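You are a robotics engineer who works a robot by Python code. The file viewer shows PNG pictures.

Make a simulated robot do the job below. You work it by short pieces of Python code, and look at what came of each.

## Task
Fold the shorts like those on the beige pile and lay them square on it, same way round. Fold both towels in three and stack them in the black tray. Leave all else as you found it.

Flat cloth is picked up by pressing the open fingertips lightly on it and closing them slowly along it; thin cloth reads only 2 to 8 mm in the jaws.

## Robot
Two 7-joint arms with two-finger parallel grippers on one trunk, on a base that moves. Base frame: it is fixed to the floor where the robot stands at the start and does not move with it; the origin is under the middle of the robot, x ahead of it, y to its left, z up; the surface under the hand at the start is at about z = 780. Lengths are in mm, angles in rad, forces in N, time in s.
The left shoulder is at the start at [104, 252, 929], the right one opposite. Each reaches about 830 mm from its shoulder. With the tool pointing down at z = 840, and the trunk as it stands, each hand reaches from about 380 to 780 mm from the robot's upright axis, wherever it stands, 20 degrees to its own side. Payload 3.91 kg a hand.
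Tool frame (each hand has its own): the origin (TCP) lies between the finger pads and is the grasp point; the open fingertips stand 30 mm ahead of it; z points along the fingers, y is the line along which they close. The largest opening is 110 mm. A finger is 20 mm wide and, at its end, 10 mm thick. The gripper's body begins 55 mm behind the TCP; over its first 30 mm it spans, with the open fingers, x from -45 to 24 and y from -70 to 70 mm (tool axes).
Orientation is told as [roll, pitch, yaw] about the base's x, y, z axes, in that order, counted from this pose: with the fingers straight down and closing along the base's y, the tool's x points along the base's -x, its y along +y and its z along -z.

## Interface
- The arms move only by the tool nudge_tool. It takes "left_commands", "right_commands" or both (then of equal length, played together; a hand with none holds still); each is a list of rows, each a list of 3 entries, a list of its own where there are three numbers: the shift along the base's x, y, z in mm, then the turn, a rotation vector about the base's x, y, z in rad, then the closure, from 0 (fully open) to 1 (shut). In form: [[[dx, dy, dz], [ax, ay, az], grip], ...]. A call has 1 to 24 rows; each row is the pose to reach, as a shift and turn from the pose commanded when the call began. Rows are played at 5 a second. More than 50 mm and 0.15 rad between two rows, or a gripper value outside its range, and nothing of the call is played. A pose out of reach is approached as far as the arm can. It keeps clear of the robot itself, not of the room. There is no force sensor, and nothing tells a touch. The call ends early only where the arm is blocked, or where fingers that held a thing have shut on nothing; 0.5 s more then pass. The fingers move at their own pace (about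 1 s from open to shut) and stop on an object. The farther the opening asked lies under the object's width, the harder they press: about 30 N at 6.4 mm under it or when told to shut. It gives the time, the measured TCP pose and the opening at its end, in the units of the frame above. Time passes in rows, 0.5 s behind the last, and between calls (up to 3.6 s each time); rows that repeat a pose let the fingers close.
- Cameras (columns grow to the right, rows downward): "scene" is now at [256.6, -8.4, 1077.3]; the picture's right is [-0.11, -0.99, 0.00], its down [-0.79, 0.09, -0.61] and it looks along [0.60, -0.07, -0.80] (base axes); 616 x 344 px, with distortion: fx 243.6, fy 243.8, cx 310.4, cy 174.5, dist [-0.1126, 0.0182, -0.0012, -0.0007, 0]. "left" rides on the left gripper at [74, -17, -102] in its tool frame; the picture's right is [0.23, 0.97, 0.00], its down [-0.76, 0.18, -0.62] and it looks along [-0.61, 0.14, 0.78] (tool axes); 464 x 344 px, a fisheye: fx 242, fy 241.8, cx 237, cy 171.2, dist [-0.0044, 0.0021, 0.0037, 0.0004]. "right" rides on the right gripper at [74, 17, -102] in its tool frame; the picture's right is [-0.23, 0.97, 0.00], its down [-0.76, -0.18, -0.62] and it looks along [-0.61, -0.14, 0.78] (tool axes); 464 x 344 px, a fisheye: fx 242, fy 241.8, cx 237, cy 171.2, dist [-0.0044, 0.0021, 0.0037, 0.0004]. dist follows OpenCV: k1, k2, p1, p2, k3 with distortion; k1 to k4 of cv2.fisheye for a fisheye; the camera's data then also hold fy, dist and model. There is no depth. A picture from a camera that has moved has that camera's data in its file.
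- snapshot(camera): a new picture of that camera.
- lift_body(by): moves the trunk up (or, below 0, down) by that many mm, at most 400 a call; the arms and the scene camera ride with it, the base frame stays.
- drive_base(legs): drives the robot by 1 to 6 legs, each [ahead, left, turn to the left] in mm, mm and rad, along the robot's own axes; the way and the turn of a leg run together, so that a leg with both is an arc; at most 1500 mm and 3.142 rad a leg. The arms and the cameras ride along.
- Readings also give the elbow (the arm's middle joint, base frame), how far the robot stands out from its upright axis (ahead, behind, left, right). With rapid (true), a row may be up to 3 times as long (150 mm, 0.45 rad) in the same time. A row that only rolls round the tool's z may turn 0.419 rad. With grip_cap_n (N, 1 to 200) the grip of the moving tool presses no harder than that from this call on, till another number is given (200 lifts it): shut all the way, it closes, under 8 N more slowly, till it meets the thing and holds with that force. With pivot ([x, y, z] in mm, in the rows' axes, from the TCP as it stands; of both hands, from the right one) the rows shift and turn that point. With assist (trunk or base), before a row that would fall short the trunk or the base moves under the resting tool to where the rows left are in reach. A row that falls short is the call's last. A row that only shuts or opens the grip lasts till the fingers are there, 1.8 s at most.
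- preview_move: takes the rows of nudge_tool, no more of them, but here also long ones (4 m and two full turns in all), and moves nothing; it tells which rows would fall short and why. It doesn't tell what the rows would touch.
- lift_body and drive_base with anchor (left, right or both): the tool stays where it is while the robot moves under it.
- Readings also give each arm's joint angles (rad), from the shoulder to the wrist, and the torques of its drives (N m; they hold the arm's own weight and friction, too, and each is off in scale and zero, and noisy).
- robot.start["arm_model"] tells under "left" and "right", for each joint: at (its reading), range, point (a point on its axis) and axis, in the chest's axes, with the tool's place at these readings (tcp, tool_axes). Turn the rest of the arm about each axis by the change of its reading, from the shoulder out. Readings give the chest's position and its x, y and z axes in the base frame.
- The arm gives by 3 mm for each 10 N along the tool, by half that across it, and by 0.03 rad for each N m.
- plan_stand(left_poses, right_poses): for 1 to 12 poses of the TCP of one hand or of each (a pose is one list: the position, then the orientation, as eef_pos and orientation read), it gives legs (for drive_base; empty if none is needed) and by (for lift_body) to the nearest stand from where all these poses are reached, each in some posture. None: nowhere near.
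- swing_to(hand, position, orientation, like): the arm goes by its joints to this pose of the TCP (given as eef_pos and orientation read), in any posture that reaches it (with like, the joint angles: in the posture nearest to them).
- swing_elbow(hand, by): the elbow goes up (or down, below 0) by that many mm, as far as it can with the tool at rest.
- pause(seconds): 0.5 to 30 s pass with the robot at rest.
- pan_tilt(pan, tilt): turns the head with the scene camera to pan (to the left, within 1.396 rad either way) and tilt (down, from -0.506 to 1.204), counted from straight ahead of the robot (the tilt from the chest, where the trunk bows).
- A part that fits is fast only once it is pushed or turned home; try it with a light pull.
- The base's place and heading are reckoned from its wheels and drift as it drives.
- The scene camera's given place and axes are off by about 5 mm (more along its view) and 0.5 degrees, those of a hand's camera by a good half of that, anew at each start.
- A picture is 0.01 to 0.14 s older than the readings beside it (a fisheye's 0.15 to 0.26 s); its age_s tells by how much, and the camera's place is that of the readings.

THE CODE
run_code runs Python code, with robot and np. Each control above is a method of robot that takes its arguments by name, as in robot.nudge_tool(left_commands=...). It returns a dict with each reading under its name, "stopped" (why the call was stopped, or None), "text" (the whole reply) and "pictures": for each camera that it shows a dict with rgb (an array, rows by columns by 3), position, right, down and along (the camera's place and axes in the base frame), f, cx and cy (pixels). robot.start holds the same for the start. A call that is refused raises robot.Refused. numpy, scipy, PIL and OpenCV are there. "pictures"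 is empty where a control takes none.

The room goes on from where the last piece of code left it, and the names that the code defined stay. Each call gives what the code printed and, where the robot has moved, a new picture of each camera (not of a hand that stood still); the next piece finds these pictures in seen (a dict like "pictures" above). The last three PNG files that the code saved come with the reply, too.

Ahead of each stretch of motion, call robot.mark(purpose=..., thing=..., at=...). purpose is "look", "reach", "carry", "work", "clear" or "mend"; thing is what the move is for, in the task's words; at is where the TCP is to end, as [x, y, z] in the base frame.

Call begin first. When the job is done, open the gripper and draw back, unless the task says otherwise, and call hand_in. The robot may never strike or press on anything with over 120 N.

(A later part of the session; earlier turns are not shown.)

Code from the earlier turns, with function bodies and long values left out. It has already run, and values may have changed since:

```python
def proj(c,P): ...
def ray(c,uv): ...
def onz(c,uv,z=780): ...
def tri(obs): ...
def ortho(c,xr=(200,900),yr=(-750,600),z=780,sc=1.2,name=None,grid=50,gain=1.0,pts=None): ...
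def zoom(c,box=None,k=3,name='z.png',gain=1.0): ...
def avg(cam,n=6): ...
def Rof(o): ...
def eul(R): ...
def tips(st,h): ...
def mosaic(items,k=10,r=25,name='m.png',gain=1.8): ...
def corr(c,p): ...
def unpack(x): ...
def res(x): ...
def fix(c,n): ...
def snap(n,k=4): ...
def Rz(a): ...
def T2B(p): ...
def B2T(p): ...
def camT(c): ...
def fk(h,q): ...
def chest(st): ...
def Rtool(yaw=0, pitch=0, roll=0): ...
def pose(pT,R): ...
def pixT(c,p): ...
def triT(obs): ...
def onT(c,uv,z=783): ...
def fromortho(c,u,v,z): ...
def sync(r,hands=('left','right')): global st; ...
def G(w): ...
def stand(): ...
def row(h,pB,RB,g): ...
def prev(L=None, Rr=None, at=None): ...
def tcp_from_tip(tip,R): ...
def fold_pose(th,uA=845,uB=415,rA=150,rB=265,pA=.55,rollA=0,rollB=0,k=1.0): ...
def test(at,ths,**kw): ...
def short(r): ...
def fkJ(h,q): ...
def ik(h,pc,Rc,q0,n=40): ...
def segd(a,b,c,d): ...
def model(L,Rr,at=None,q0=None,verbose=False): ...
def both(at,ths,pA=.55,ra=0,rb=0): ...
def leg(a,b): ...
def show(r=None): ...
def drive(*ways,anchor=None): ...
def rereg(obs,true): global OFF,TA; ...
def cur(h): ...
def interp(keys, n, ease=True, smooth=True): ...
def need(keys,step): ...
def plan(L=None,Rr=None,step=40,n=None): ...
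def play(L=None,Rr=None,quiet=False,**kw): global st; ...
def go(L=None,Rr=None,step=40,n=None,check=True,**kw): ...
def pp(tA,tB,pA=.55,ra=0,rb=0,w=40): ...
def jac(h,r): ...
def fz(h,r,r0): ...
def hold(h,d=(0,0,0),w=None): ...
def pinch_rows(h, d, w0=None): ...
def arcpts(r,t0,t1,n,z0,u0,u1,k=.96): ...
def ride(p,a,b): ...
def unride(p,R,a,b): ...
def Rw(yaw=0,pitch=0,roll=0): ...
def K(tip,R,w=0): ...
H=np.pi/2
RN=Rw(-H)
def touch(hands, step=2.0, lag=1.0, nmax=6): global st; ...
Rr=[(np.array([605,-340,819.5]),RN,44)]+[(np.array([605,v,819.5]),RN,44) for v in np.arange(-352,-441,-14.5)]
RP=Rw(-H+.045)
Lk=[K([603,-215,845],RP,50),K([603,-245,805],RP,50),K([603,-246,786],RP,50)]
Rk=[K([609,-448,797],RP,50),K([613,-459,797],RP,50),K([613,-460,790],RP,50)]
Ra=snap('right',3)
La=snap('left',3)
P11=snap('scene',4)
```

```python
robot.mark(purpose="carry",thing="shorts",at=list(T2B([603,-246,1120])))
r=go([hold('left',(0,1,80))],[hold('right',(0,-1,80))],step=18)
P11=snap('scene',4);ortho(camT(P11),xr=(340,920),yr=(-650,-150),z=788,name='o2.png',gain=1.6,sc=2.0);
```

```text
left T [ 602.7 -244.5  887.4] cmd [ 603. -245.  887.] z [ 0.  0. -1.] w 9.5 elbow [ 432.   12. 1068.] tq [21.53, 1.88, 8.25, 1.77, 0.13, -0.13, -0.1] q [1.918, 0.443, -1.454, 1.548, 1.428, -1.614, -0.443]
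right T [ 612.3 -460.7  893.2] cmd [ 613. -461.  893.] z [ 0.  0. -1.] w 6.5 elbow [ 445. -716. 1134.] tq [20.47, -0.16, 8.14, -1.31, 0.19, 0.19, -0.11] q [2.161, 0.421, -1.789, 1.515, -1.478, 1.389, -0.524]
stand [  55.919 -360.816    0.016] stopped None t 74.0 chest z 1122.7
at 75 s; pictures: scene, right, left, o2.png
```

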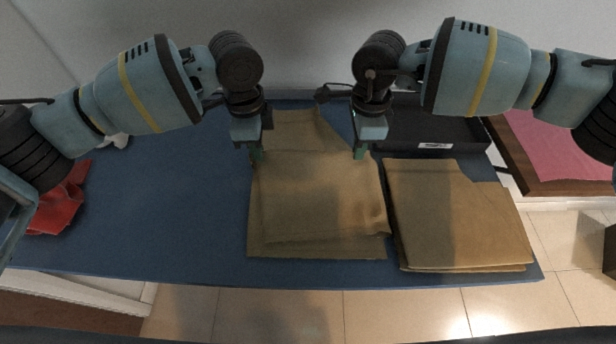

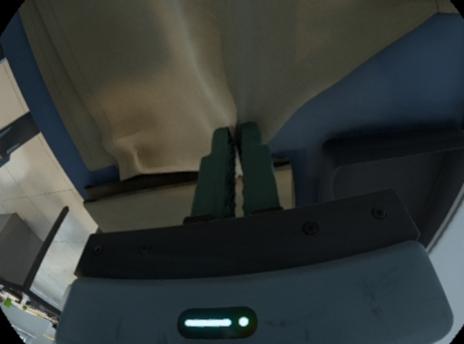

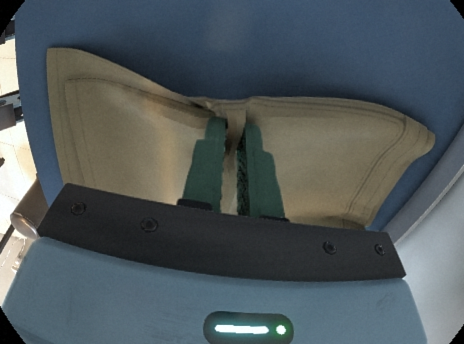

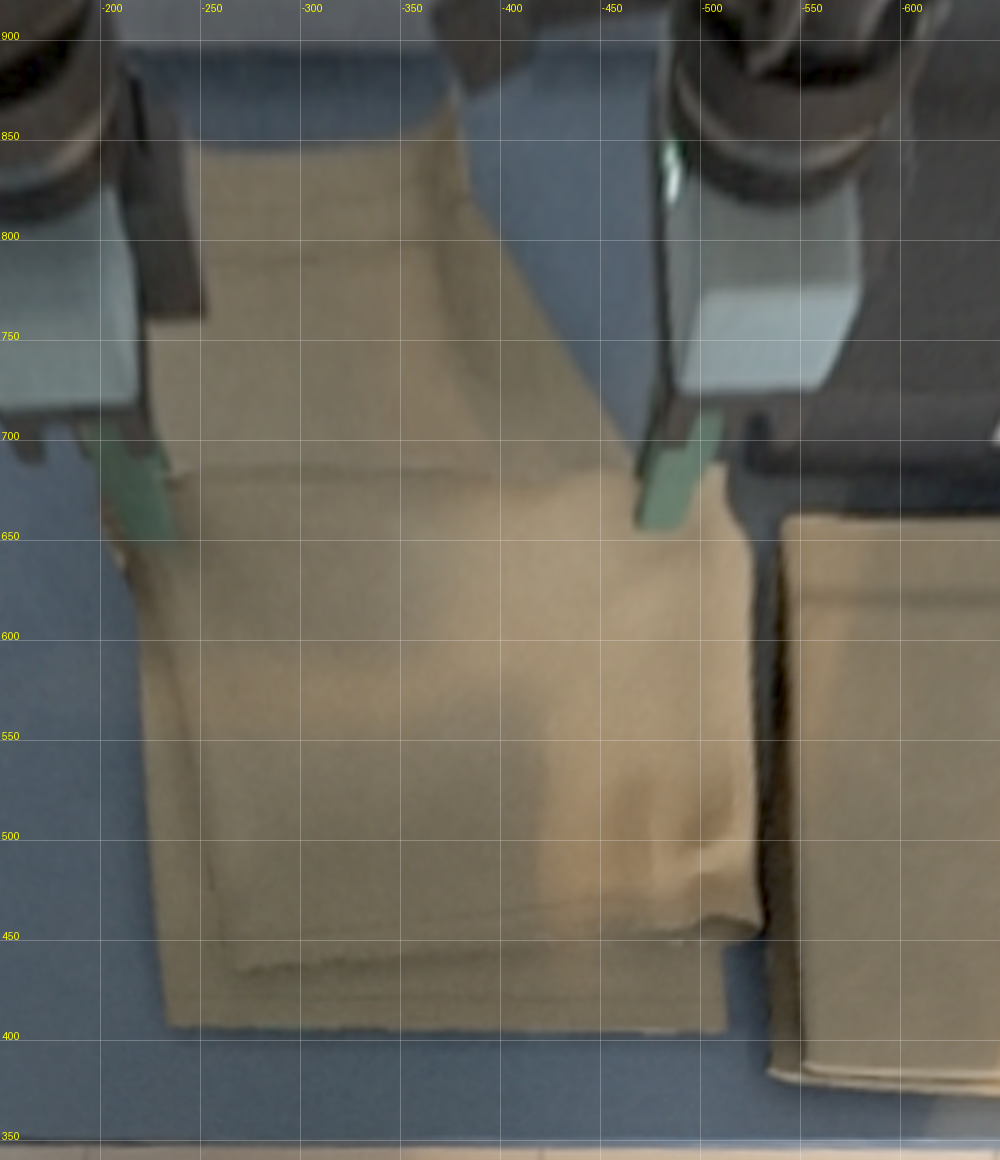

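```python
robot.mark(purpose="mend",thing="shorts",at=list(T2B([613,-445,822])))
RQ=Rw(-H+.03,0,.25)
r=go(None,[K([612,-442,825],Rw(-H+.04,0,.1)),K([611,-434,795],RQ)],step=18)
Ra=snap('right',4)
zoom(Ra,(40,20,440,230),k=4,name='z1.png',gain=1.9)
P11=snap('scene',4);ortho(camT(P11),xr=(340,920),yr=(-650,-150),z=785,name='o2.png',gain=1.6,sc=2.0);
```

```text
left T [ 602.4 -244.2  886.9] cmd [ 603. -245.  887.] z [ 0.  0. -1.] w 9.5 elbow [ 432.   12. 1068.] tq [21.94, 1.31, 8.1, 1.54, 0.16, -0.15, -0.13] q [1.916, 0.443, -1.456, 1.546, 1.426, -1.614, -0.445]
right T [ 611.2 -441.2  825.8] cmd [ 611.  -441.4  824.1] z [ 0.    0.25 -0.97] w 6.5 elbow [ 438. -734. 1082.] tq [18.71, 0.43, 7.39, 0.15, 0.16, -0.22, -0.09] q [1.99, 0.478, -1.761, 1.506, -1.492, 1.119, -0.59]
stand [  55.919 -360.816    0.016] stopped None t 76.6 chest z 1123.0
at 77 s; pictures: scene, right, z1.png, o2.png
```

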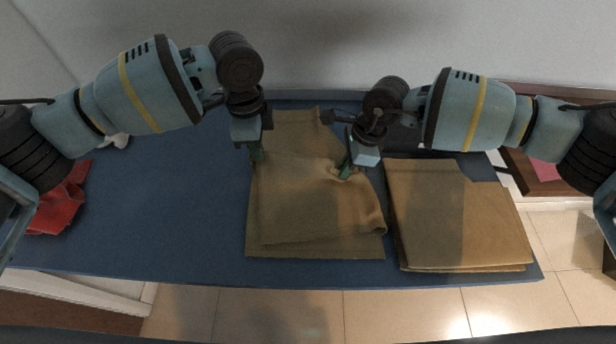

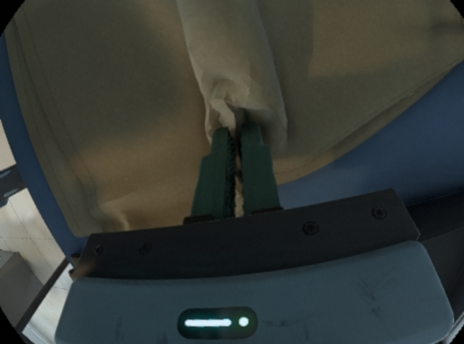

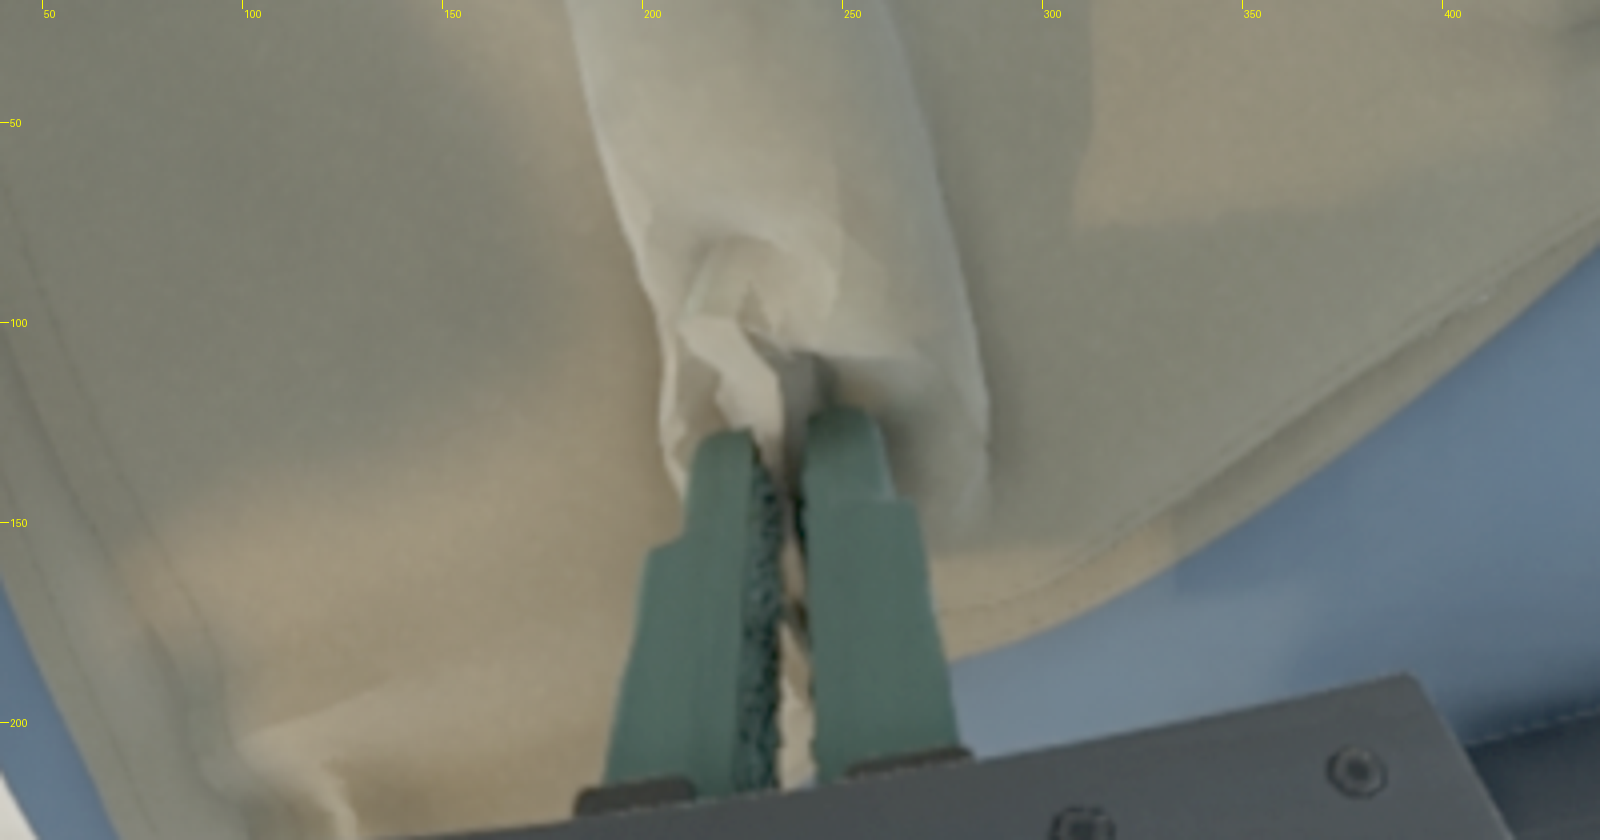

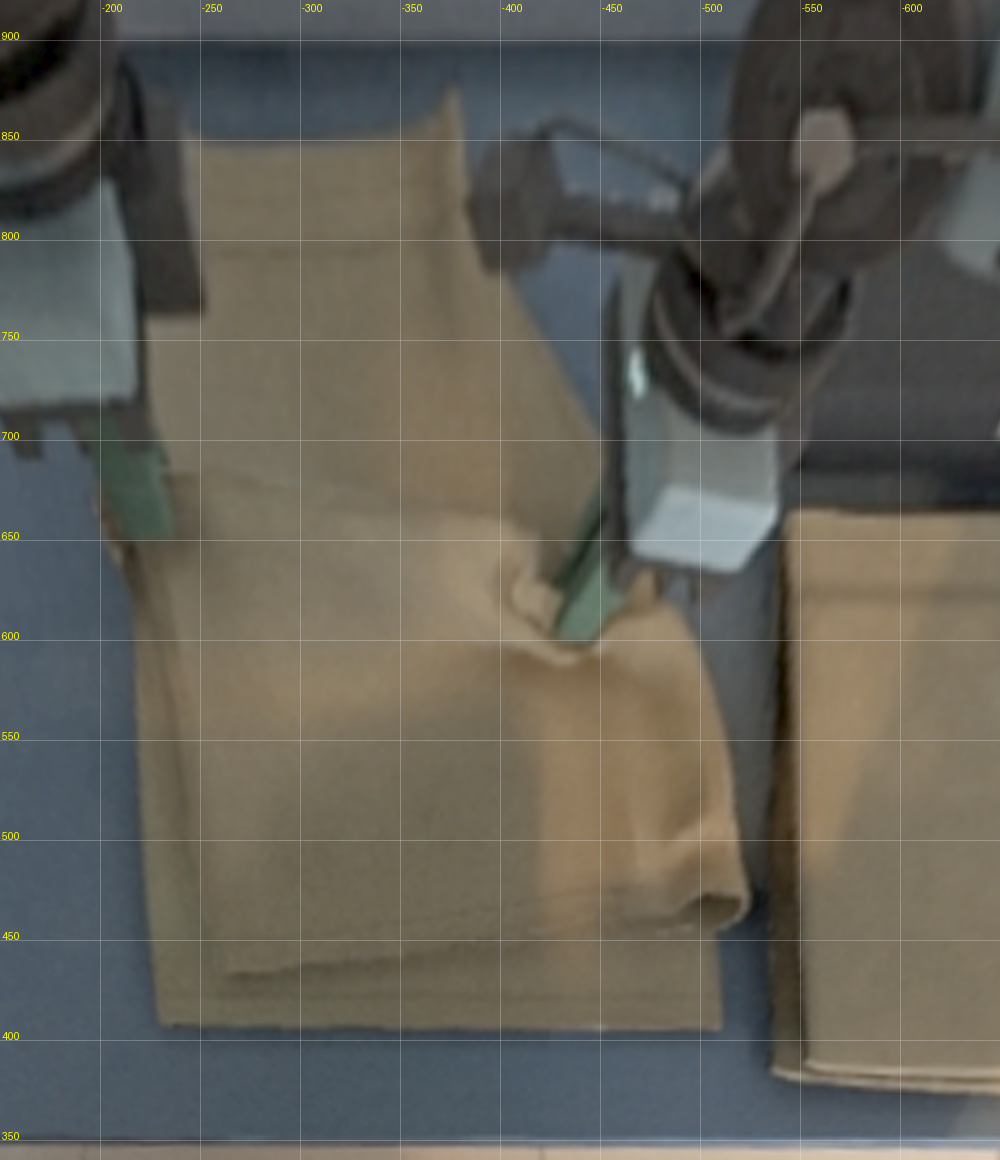

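```python
RS=Rw(-H+.03)
robot.mark(purpose="mend",thing="shorts",at=list(T2B([500,-470,830])))
r=go(None,[K([622,-448,815],Rw(-H+.03,0,.1)),K([645,-452,808],RS)],step=18,quiet=True)
r=play(None,[hold('right',(0,0,0),16),hold('right',(0,0,4),28),hold('right',(0,0,20),32),hold('right',(-5,0,45),32)],quiet=True)
r=go(None,[K([560,-462,858],RS,20),K([505,-468,825],RS,14)],step=35)
P11=snap('scene',4);ortho(camT(P11),xr=(340,920),yr=(-650,-150),z=785,name='o2.png',gain=1.6,sc=2.0)
Ra=snap('right',4);ortho(camT(Ra),xr=(360,720),yr=(-600,-350),z=788,name='o1.png',gain=1.9,sc=3,grid=20);
```

```text
left T [ 602.7 -244.5  887.1] cmd [ 603. -245.  887.] z [ 0.  0. -1.] w 9.5 elbow [ 432.   12. 1067.] tq [21.81, 1.29, 8.15, 1.56, 0.2, -0.15, -0.06] q [1.92, 0.443, -1.454, 1.548, 1.428, -1.618, -0.443]
right T [ 504.6 -467.5  854.6] cmd [ 505. -468.  855.] z [ 0. -0. -1.] w 15.3 elbow [ 430. -755. 1128.] tq [17.91, 0.46, 7.84, 0.09, 0.21, 0.17, -0.03] q [2.161, 0.545, -1.88, 1.958, -1.606, 1.3, -0.178]
stand [  55.919 -360.816    0.016] stopped None t 81.5 chest z 1121.3
at 81 s; pictures: scene, right, o2.png, o1.png
```

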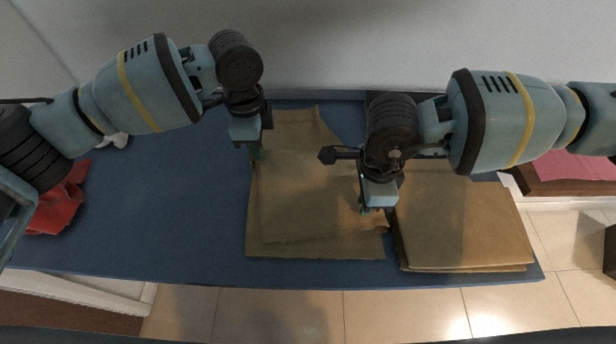

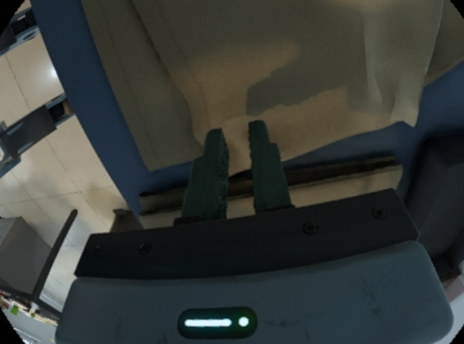

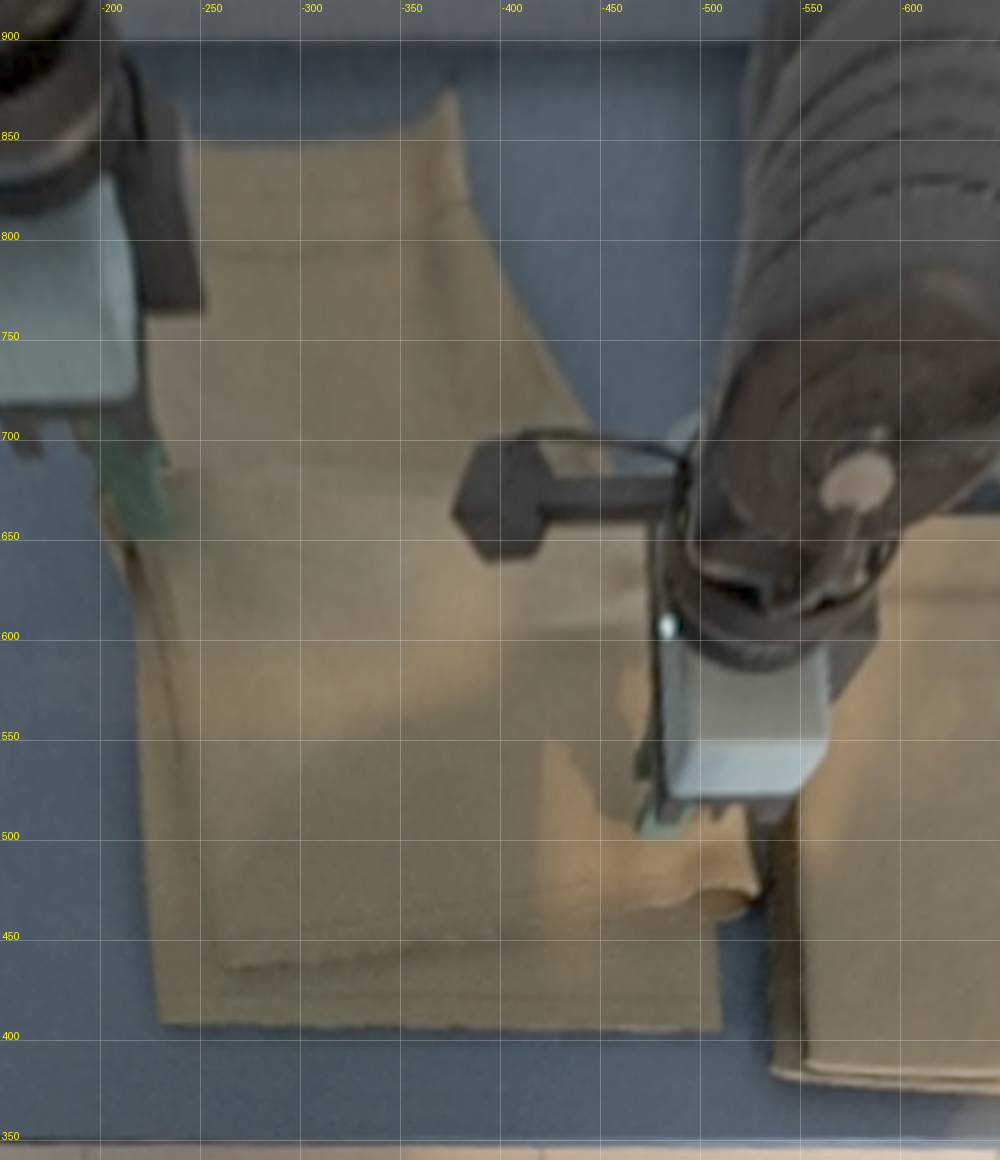

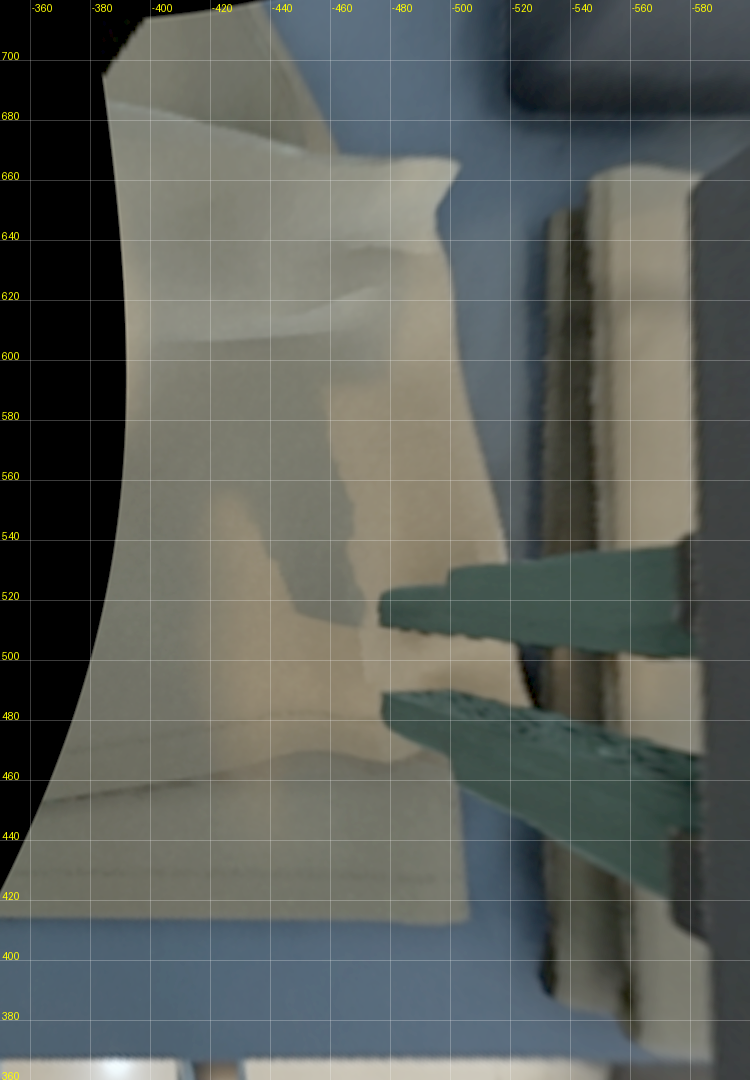

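```python
robot.mark(purpose="mend",thing="shorts",at=list(T2B([450,-452,816])))
r=go(None,[(np.array([503,-468,815.]),RS,14)],step=14,quiet=True)
touch(['right'],step=1.5,lag=1.2,nmax=4)
p=cur('right')[0]
Rr=[(p+np.array([-54,16,0])*f,RS,14) for f in np.linspace(0,1,7)[1:]]
Rr+=[(p+np.array([-54,16,8]),RS,14),(p+np.array([-50,12,35]),RS,20)]
r=play(None,Rr)
P11=snap('scene',4);ortho(camT(P11),xr=(340,920),yr=(-650,-150),z=785,name='o2.png',gain=1.6,sc=2.0)
Ra=snap('right',4);ortho(camT(Ra),xr=(360,720),yr=(-600,-350),z=785,name='o1.png',gain=1.9,sc=3,grid=20);
```

```text
{'right': (np.float64(815.0), np.float64(1.3))}
left T [ 602.8 -244.3  887. ] cmd [ 603. -245.  887.] z [ 0.  0. -1.] w 9.5 elbow [ 432.   12. 1067.] tq [21.42, 1.21, 8.19, 1.87, 0.14, -0.05, -0.09] q [1.92, 0.443, -1.454, 1.548, 1.429, -1.618, -0.443]
right T [ 452.2 -455.4  849.8] cmd [ 453. -456.  850.] z [ 0. -0. -1.] w 20.4 elbow [ 432. -752. 1124.] tq [16.97, 0.69, 7.48, 0.35, 0.16, 0.15, -0.08] q [2.147, 0.532, -1.883, 2.122, -1.667, 1.306, 0.007]
stand [  55.919 -360.816    0.016] stopped None t 85.0 chest z 1121.2
at 85 s; pictures: scene, right, o2.png, o1.png
```

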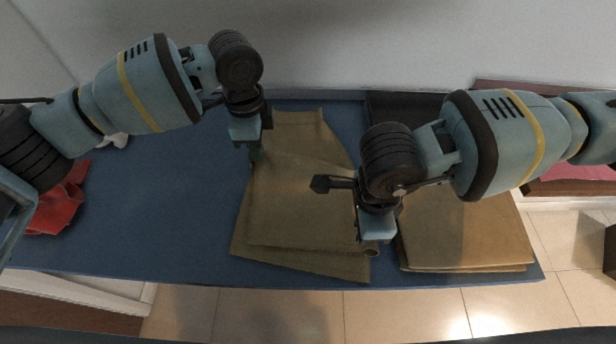

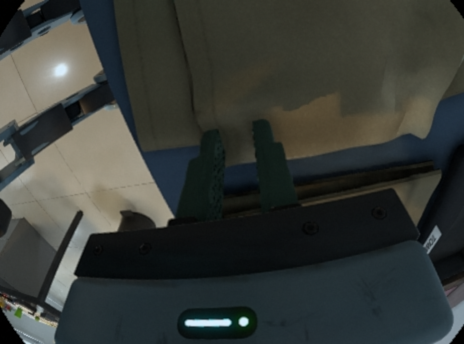

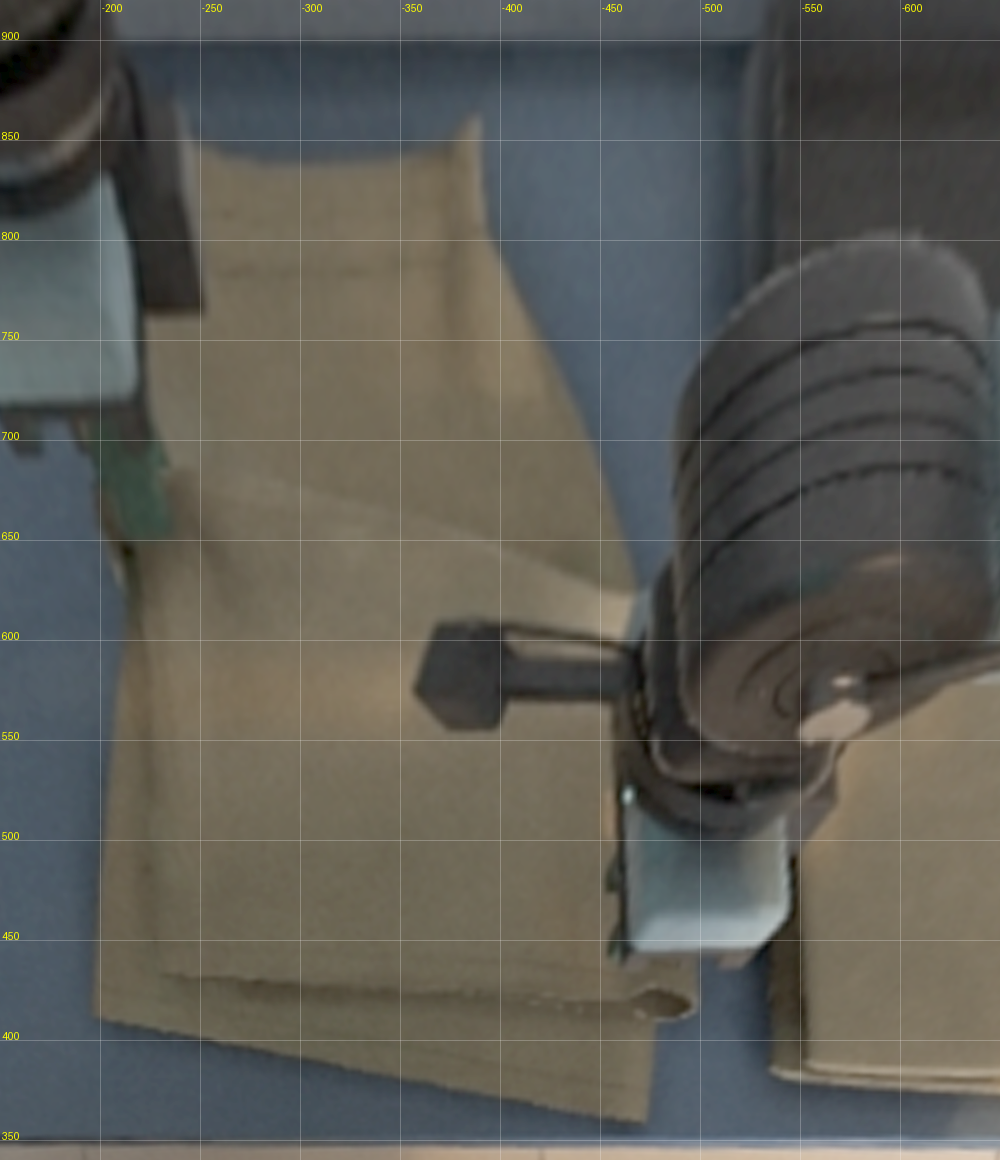

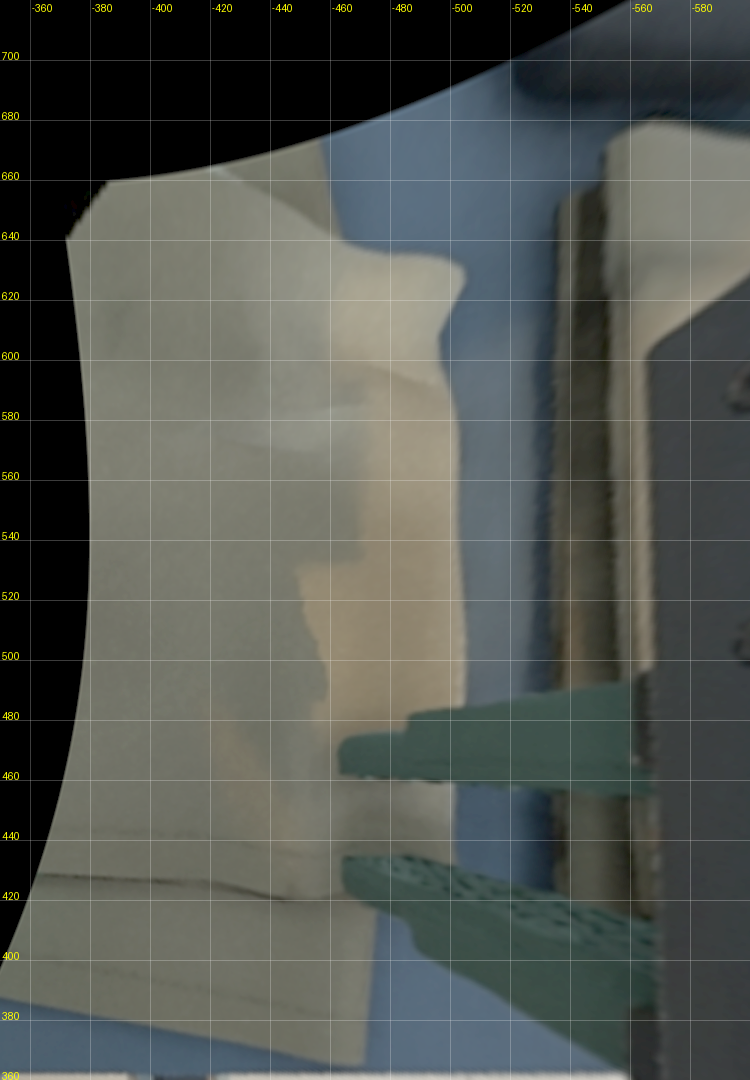

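```python
robot.mark(purpose="mend",thing="shorts",at=list(T2B([452,-491,813])))
r=go(None,[(np.array([452,-488,835.]),RS,38),(np.array([452,-490,813.]),RS,38)],step=16,quiet=True)
touch(['right'],step=1.5,lag=1.8,nmax=4)
r=play(None,pinch_rows('right',(1,0,0),38))
Ra=snap('right',4);zoom(Ra,(100,20,380,230),k=4,name='z1.png',gain=2)
```

```text
{'right': (np.float64(813.0), np.float64(1.5))}
{'right': (np.float64(811.5), np.float64(2.7))}
left T [ 602.2 -244.4  887.3] cmd [ 603. -245.  887.] z [ 0.  0. -1.] w 9.5 elbow [ 432.   12. 1067.] tq [22.31, 1.74, 8.17, 1.56, 0.13, 0.0, -0.06] q [1.918, 0.443, -1.454, 1.548, 1.428, -1.616, -0.443]
right T [ 467.  -488.6  814.5] cmd [ 468.  -490.   811.5] z [-0.  0. -1.] w 8.0 elbow [ 419. -777. 1107.] tq [13.91, -0.56, 5.51, -0.58, -0.2, 0.03, -0.06] q [2.093, 0.616, -1.946, 2.082, -1.738, 1.241, -0.099]
stand [  55.919 -360.816    0.016] stopped None t 88.3 chest z 1122.3
at 88 s; pictures: scene, right, z1.png
```

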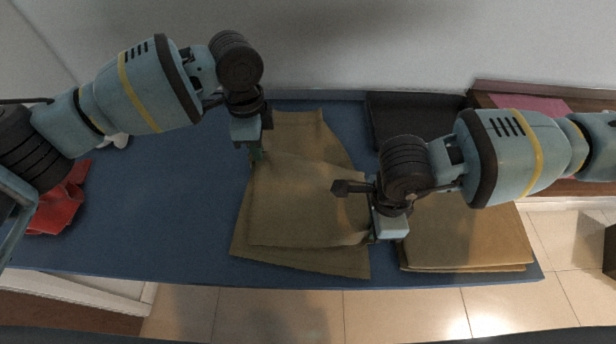

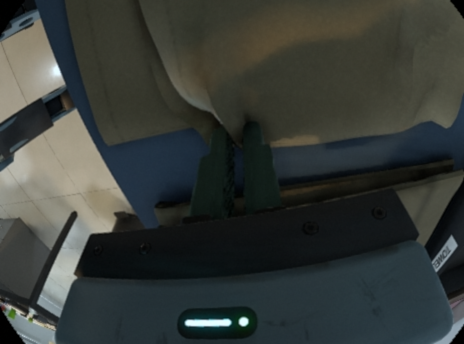

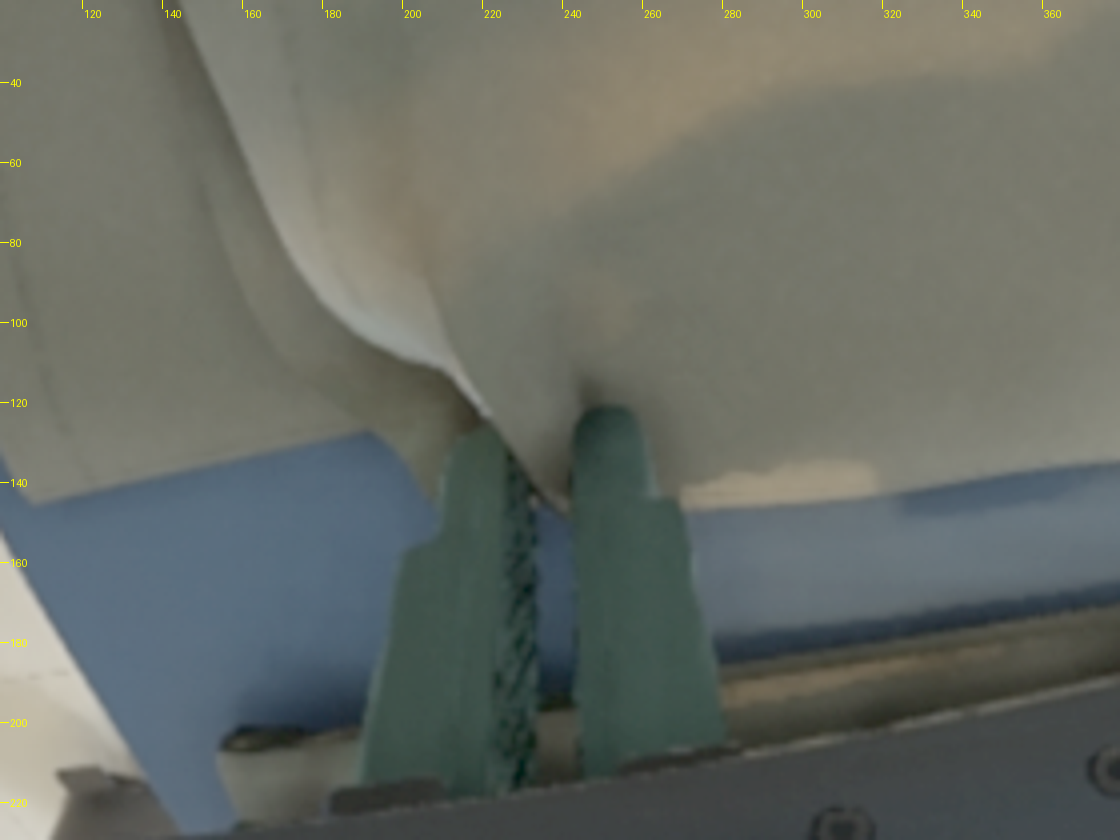

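```python
robot.mark(purpose="mend",thing="shorts",at=list(T2B([412,-466,825])))
r=go(None,[hold('right',(-8,4,20)),hold('right',(-40,19,20)),hold('right',(-54,25,13))],step=16)
P11=snap('scene',4);ortho(camT(P11),xr=(320,920),yr=(-650,-150),z=785,name='o2.png',gain=1.6,sc=2.0)
Ra=snap('right',4);ortho(camT(Ra),xr=(330,690),yr=(-600,-350),z=785,name='o1.png',gain=1.9,sc=3,grid=20);
```

```text
left T [ 602.5 -244.6  886.9] cmd [ 603. -245.  887.] z [ 0.  0. -1.] w 9.5 elbow [ 432.   12. 1068.] tq [21.74, 1.41, 8.62, 1.46, 0.13, -0.14, -0.01] q [1.916, 0.443, -1.456, 1.546, 1.428, -1.614, -0.445]
right T [ 413.4 -464.1  825.3] cmd [ 414.  -465.   824.5] z [-0.  0. -1.] w 7.8 elbow [ 429. -758. 1109.] tq [14.92, -0.42, 6.59, 0.88, 0.23, 0.08, -0.02] q [2.096, 0.552, -1.939, 2.236, -1.78, 1.278, 0.122]
stand [  55.919 -360.816    0.016] stopped None t 90.0 chest z 1123.1
at 90 s; pictures: scene, right, o2.png, o1.png
```

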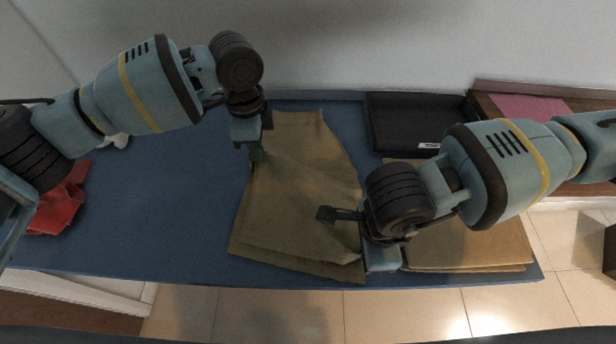

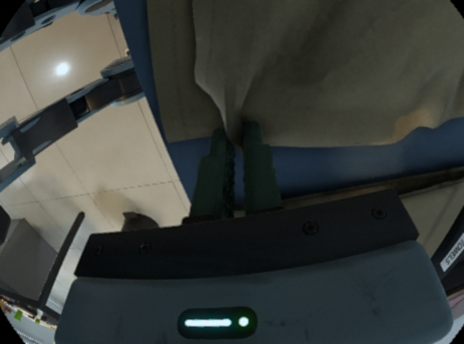

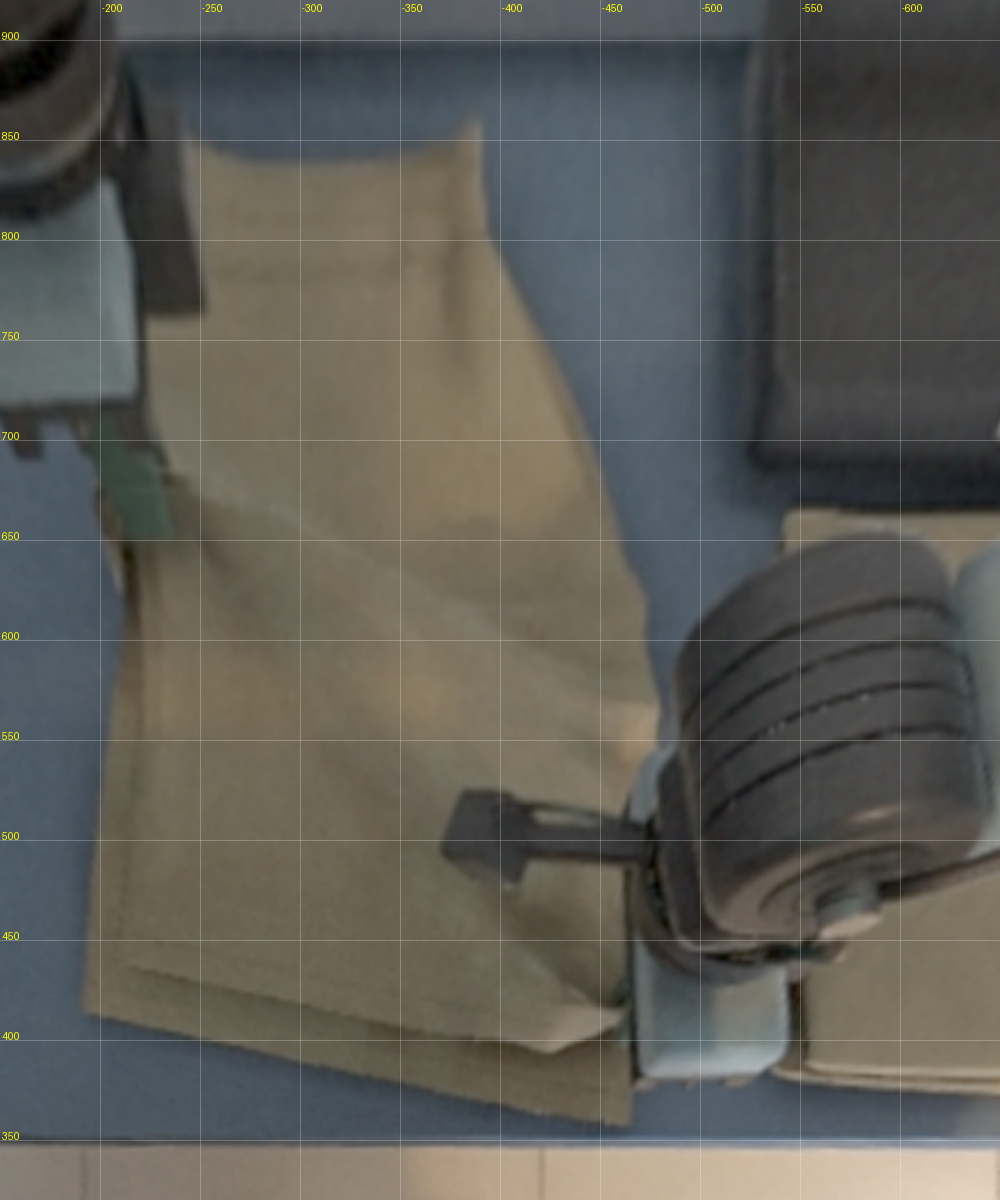

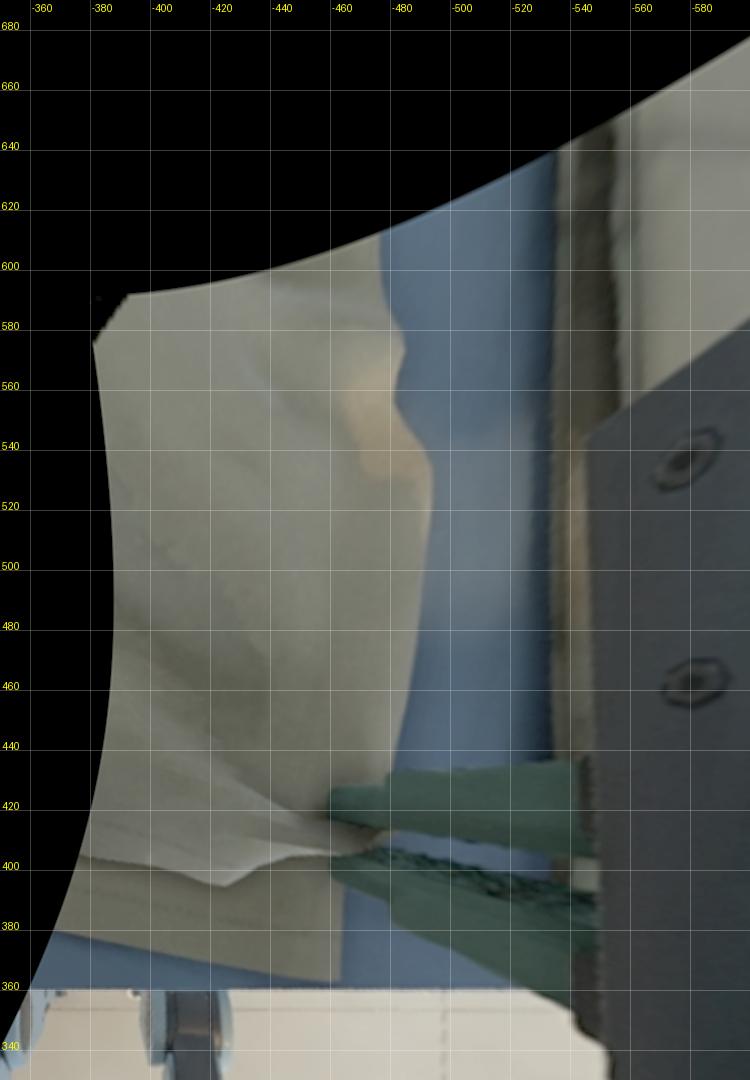

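```python
r=play(None,[hold('right',(-5,4,0)),hold('right',(-9,7,-1)),hold('right',(-14,7,0),18),hold('right',(-24,7,3),34),hold('right',(-28,7,20),44),hold('right',(-20,5,50),50)],quiet=True)
robot.mark(purpose="reach",thing="shorts",at=list(T2B([566,-465,850])))
RE=Rw(-.08,0,.07)
r=go(None,[K([470,-462,860],Rw(-.8),52),K([566,-462,825],RE,54)],step=45)
P11=snap('scene',4);ortho(camT(P11),xr=(320,920),yr=(-650,-150),z=785,name='o2.png',gain=1.6,sc=2.0)
Ra=snap('right',4);ortho(camT(Ra),xr=(440,690),yr=(-600,-330),z=786,name='o1.png',gain=1.9,sc=4,grid=20);
```

```text
left T [ 602.6 -244.5  887.2] cmd [ 603. -245.  887.] z [ 0.  0. -1.] w 9.5 elbow [ 431.   12. 1069.] tq [21.39, 1.3, 8.06, 1.68, 0.11, -0.08, -0.03] q [1.909, 0.442, -1.459, 1.543, 1.424, -1.609, -0.447]
right T [ 565.2 -463.3  855.3] cmd [ 566.  -464.1  854.9] z [-0.    0.07 -1.  ] w 53.0 elbow [ 434. -747. 1115.] tq [18.68, 0.19, 8.04, -0.68, 0.19, 0.12, -0.08] q [2.089, 0.517, -1.81, 1.721, -1.56, 1.279, -1.855]
stand [  55.919 -360.816    0.016] stopped None t 95.0 chest z 1125.2
at 95 s; pictures: scene, right, o2.png, o1.png
```

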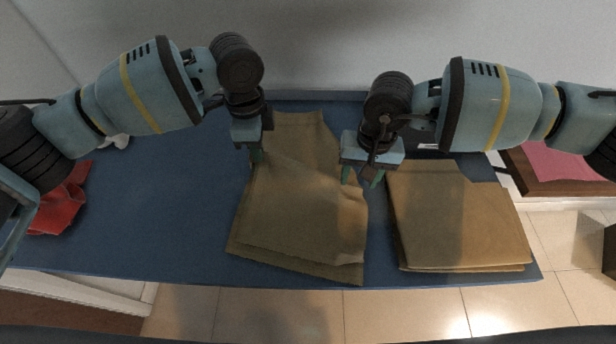

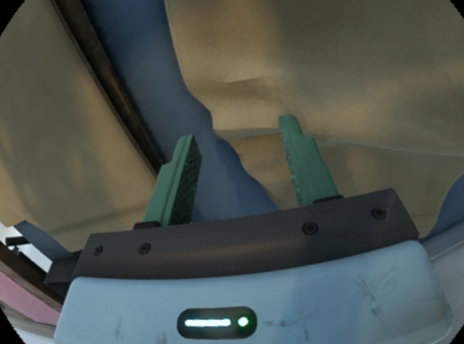

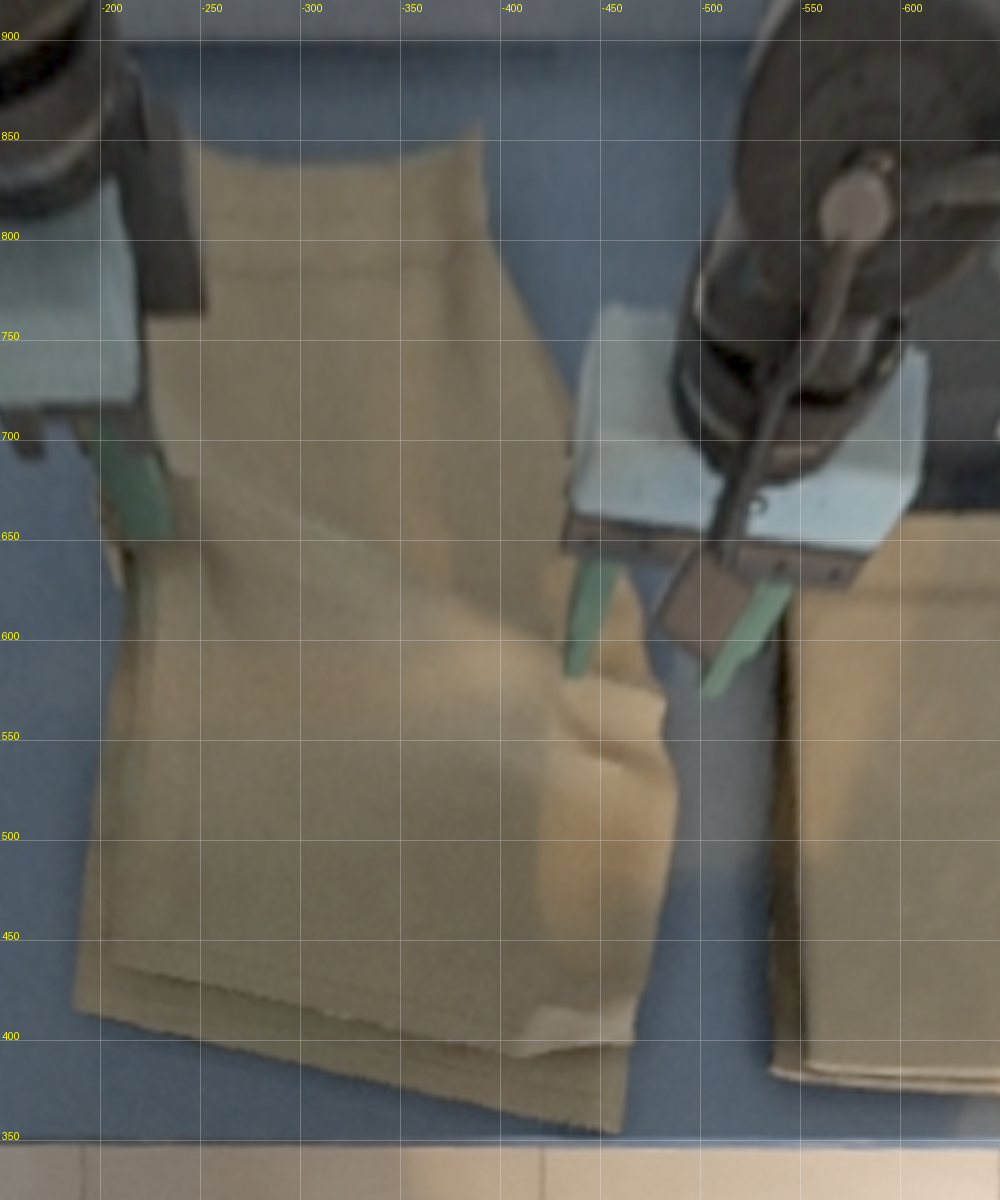

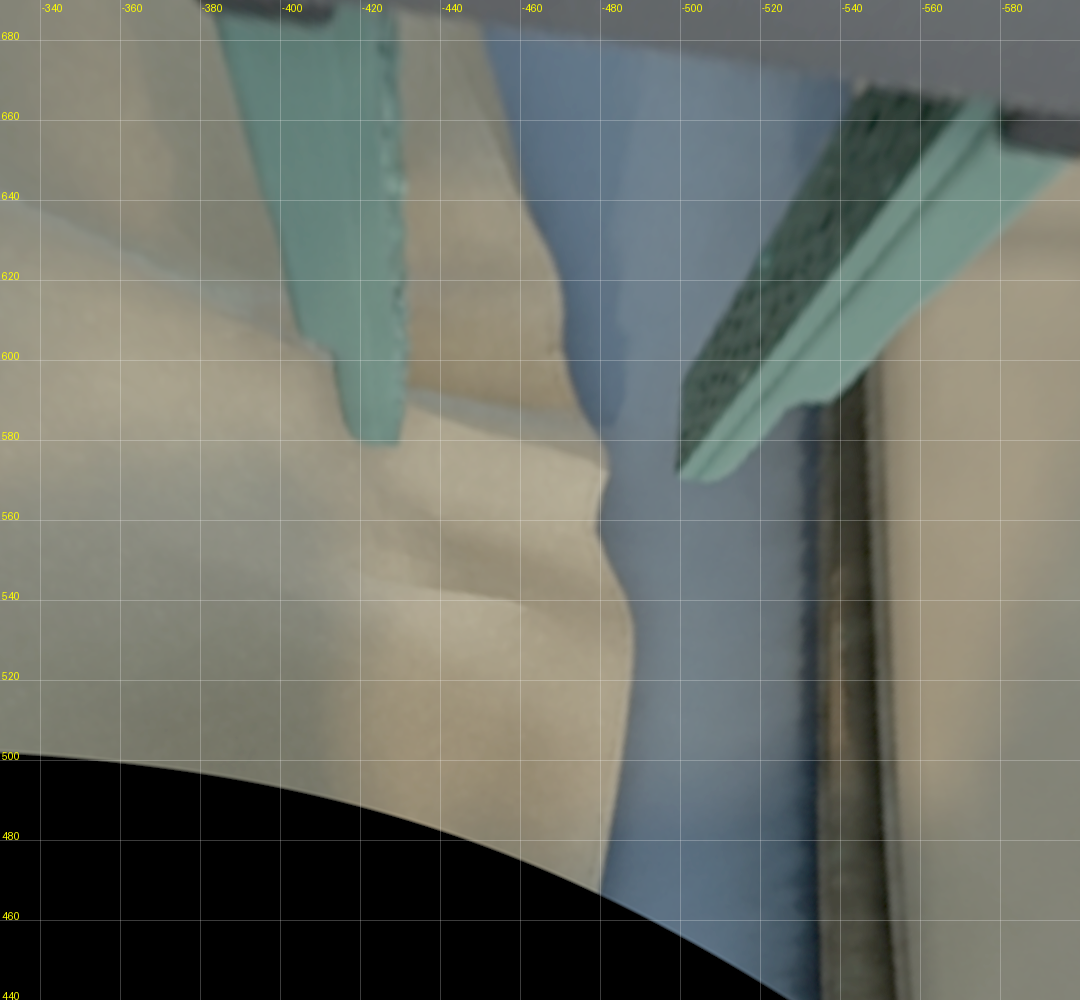

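```python
P11=snap('scene',12);zoom(P11,(290,170,400,295),k=9,name='z1.png',gain=1.7)
zoom(Ra,(150,0,350,220),k=5,name='z2.png',gain=1.6)
```

```text
at 95 s; pictures: z1.png, z2.png
```

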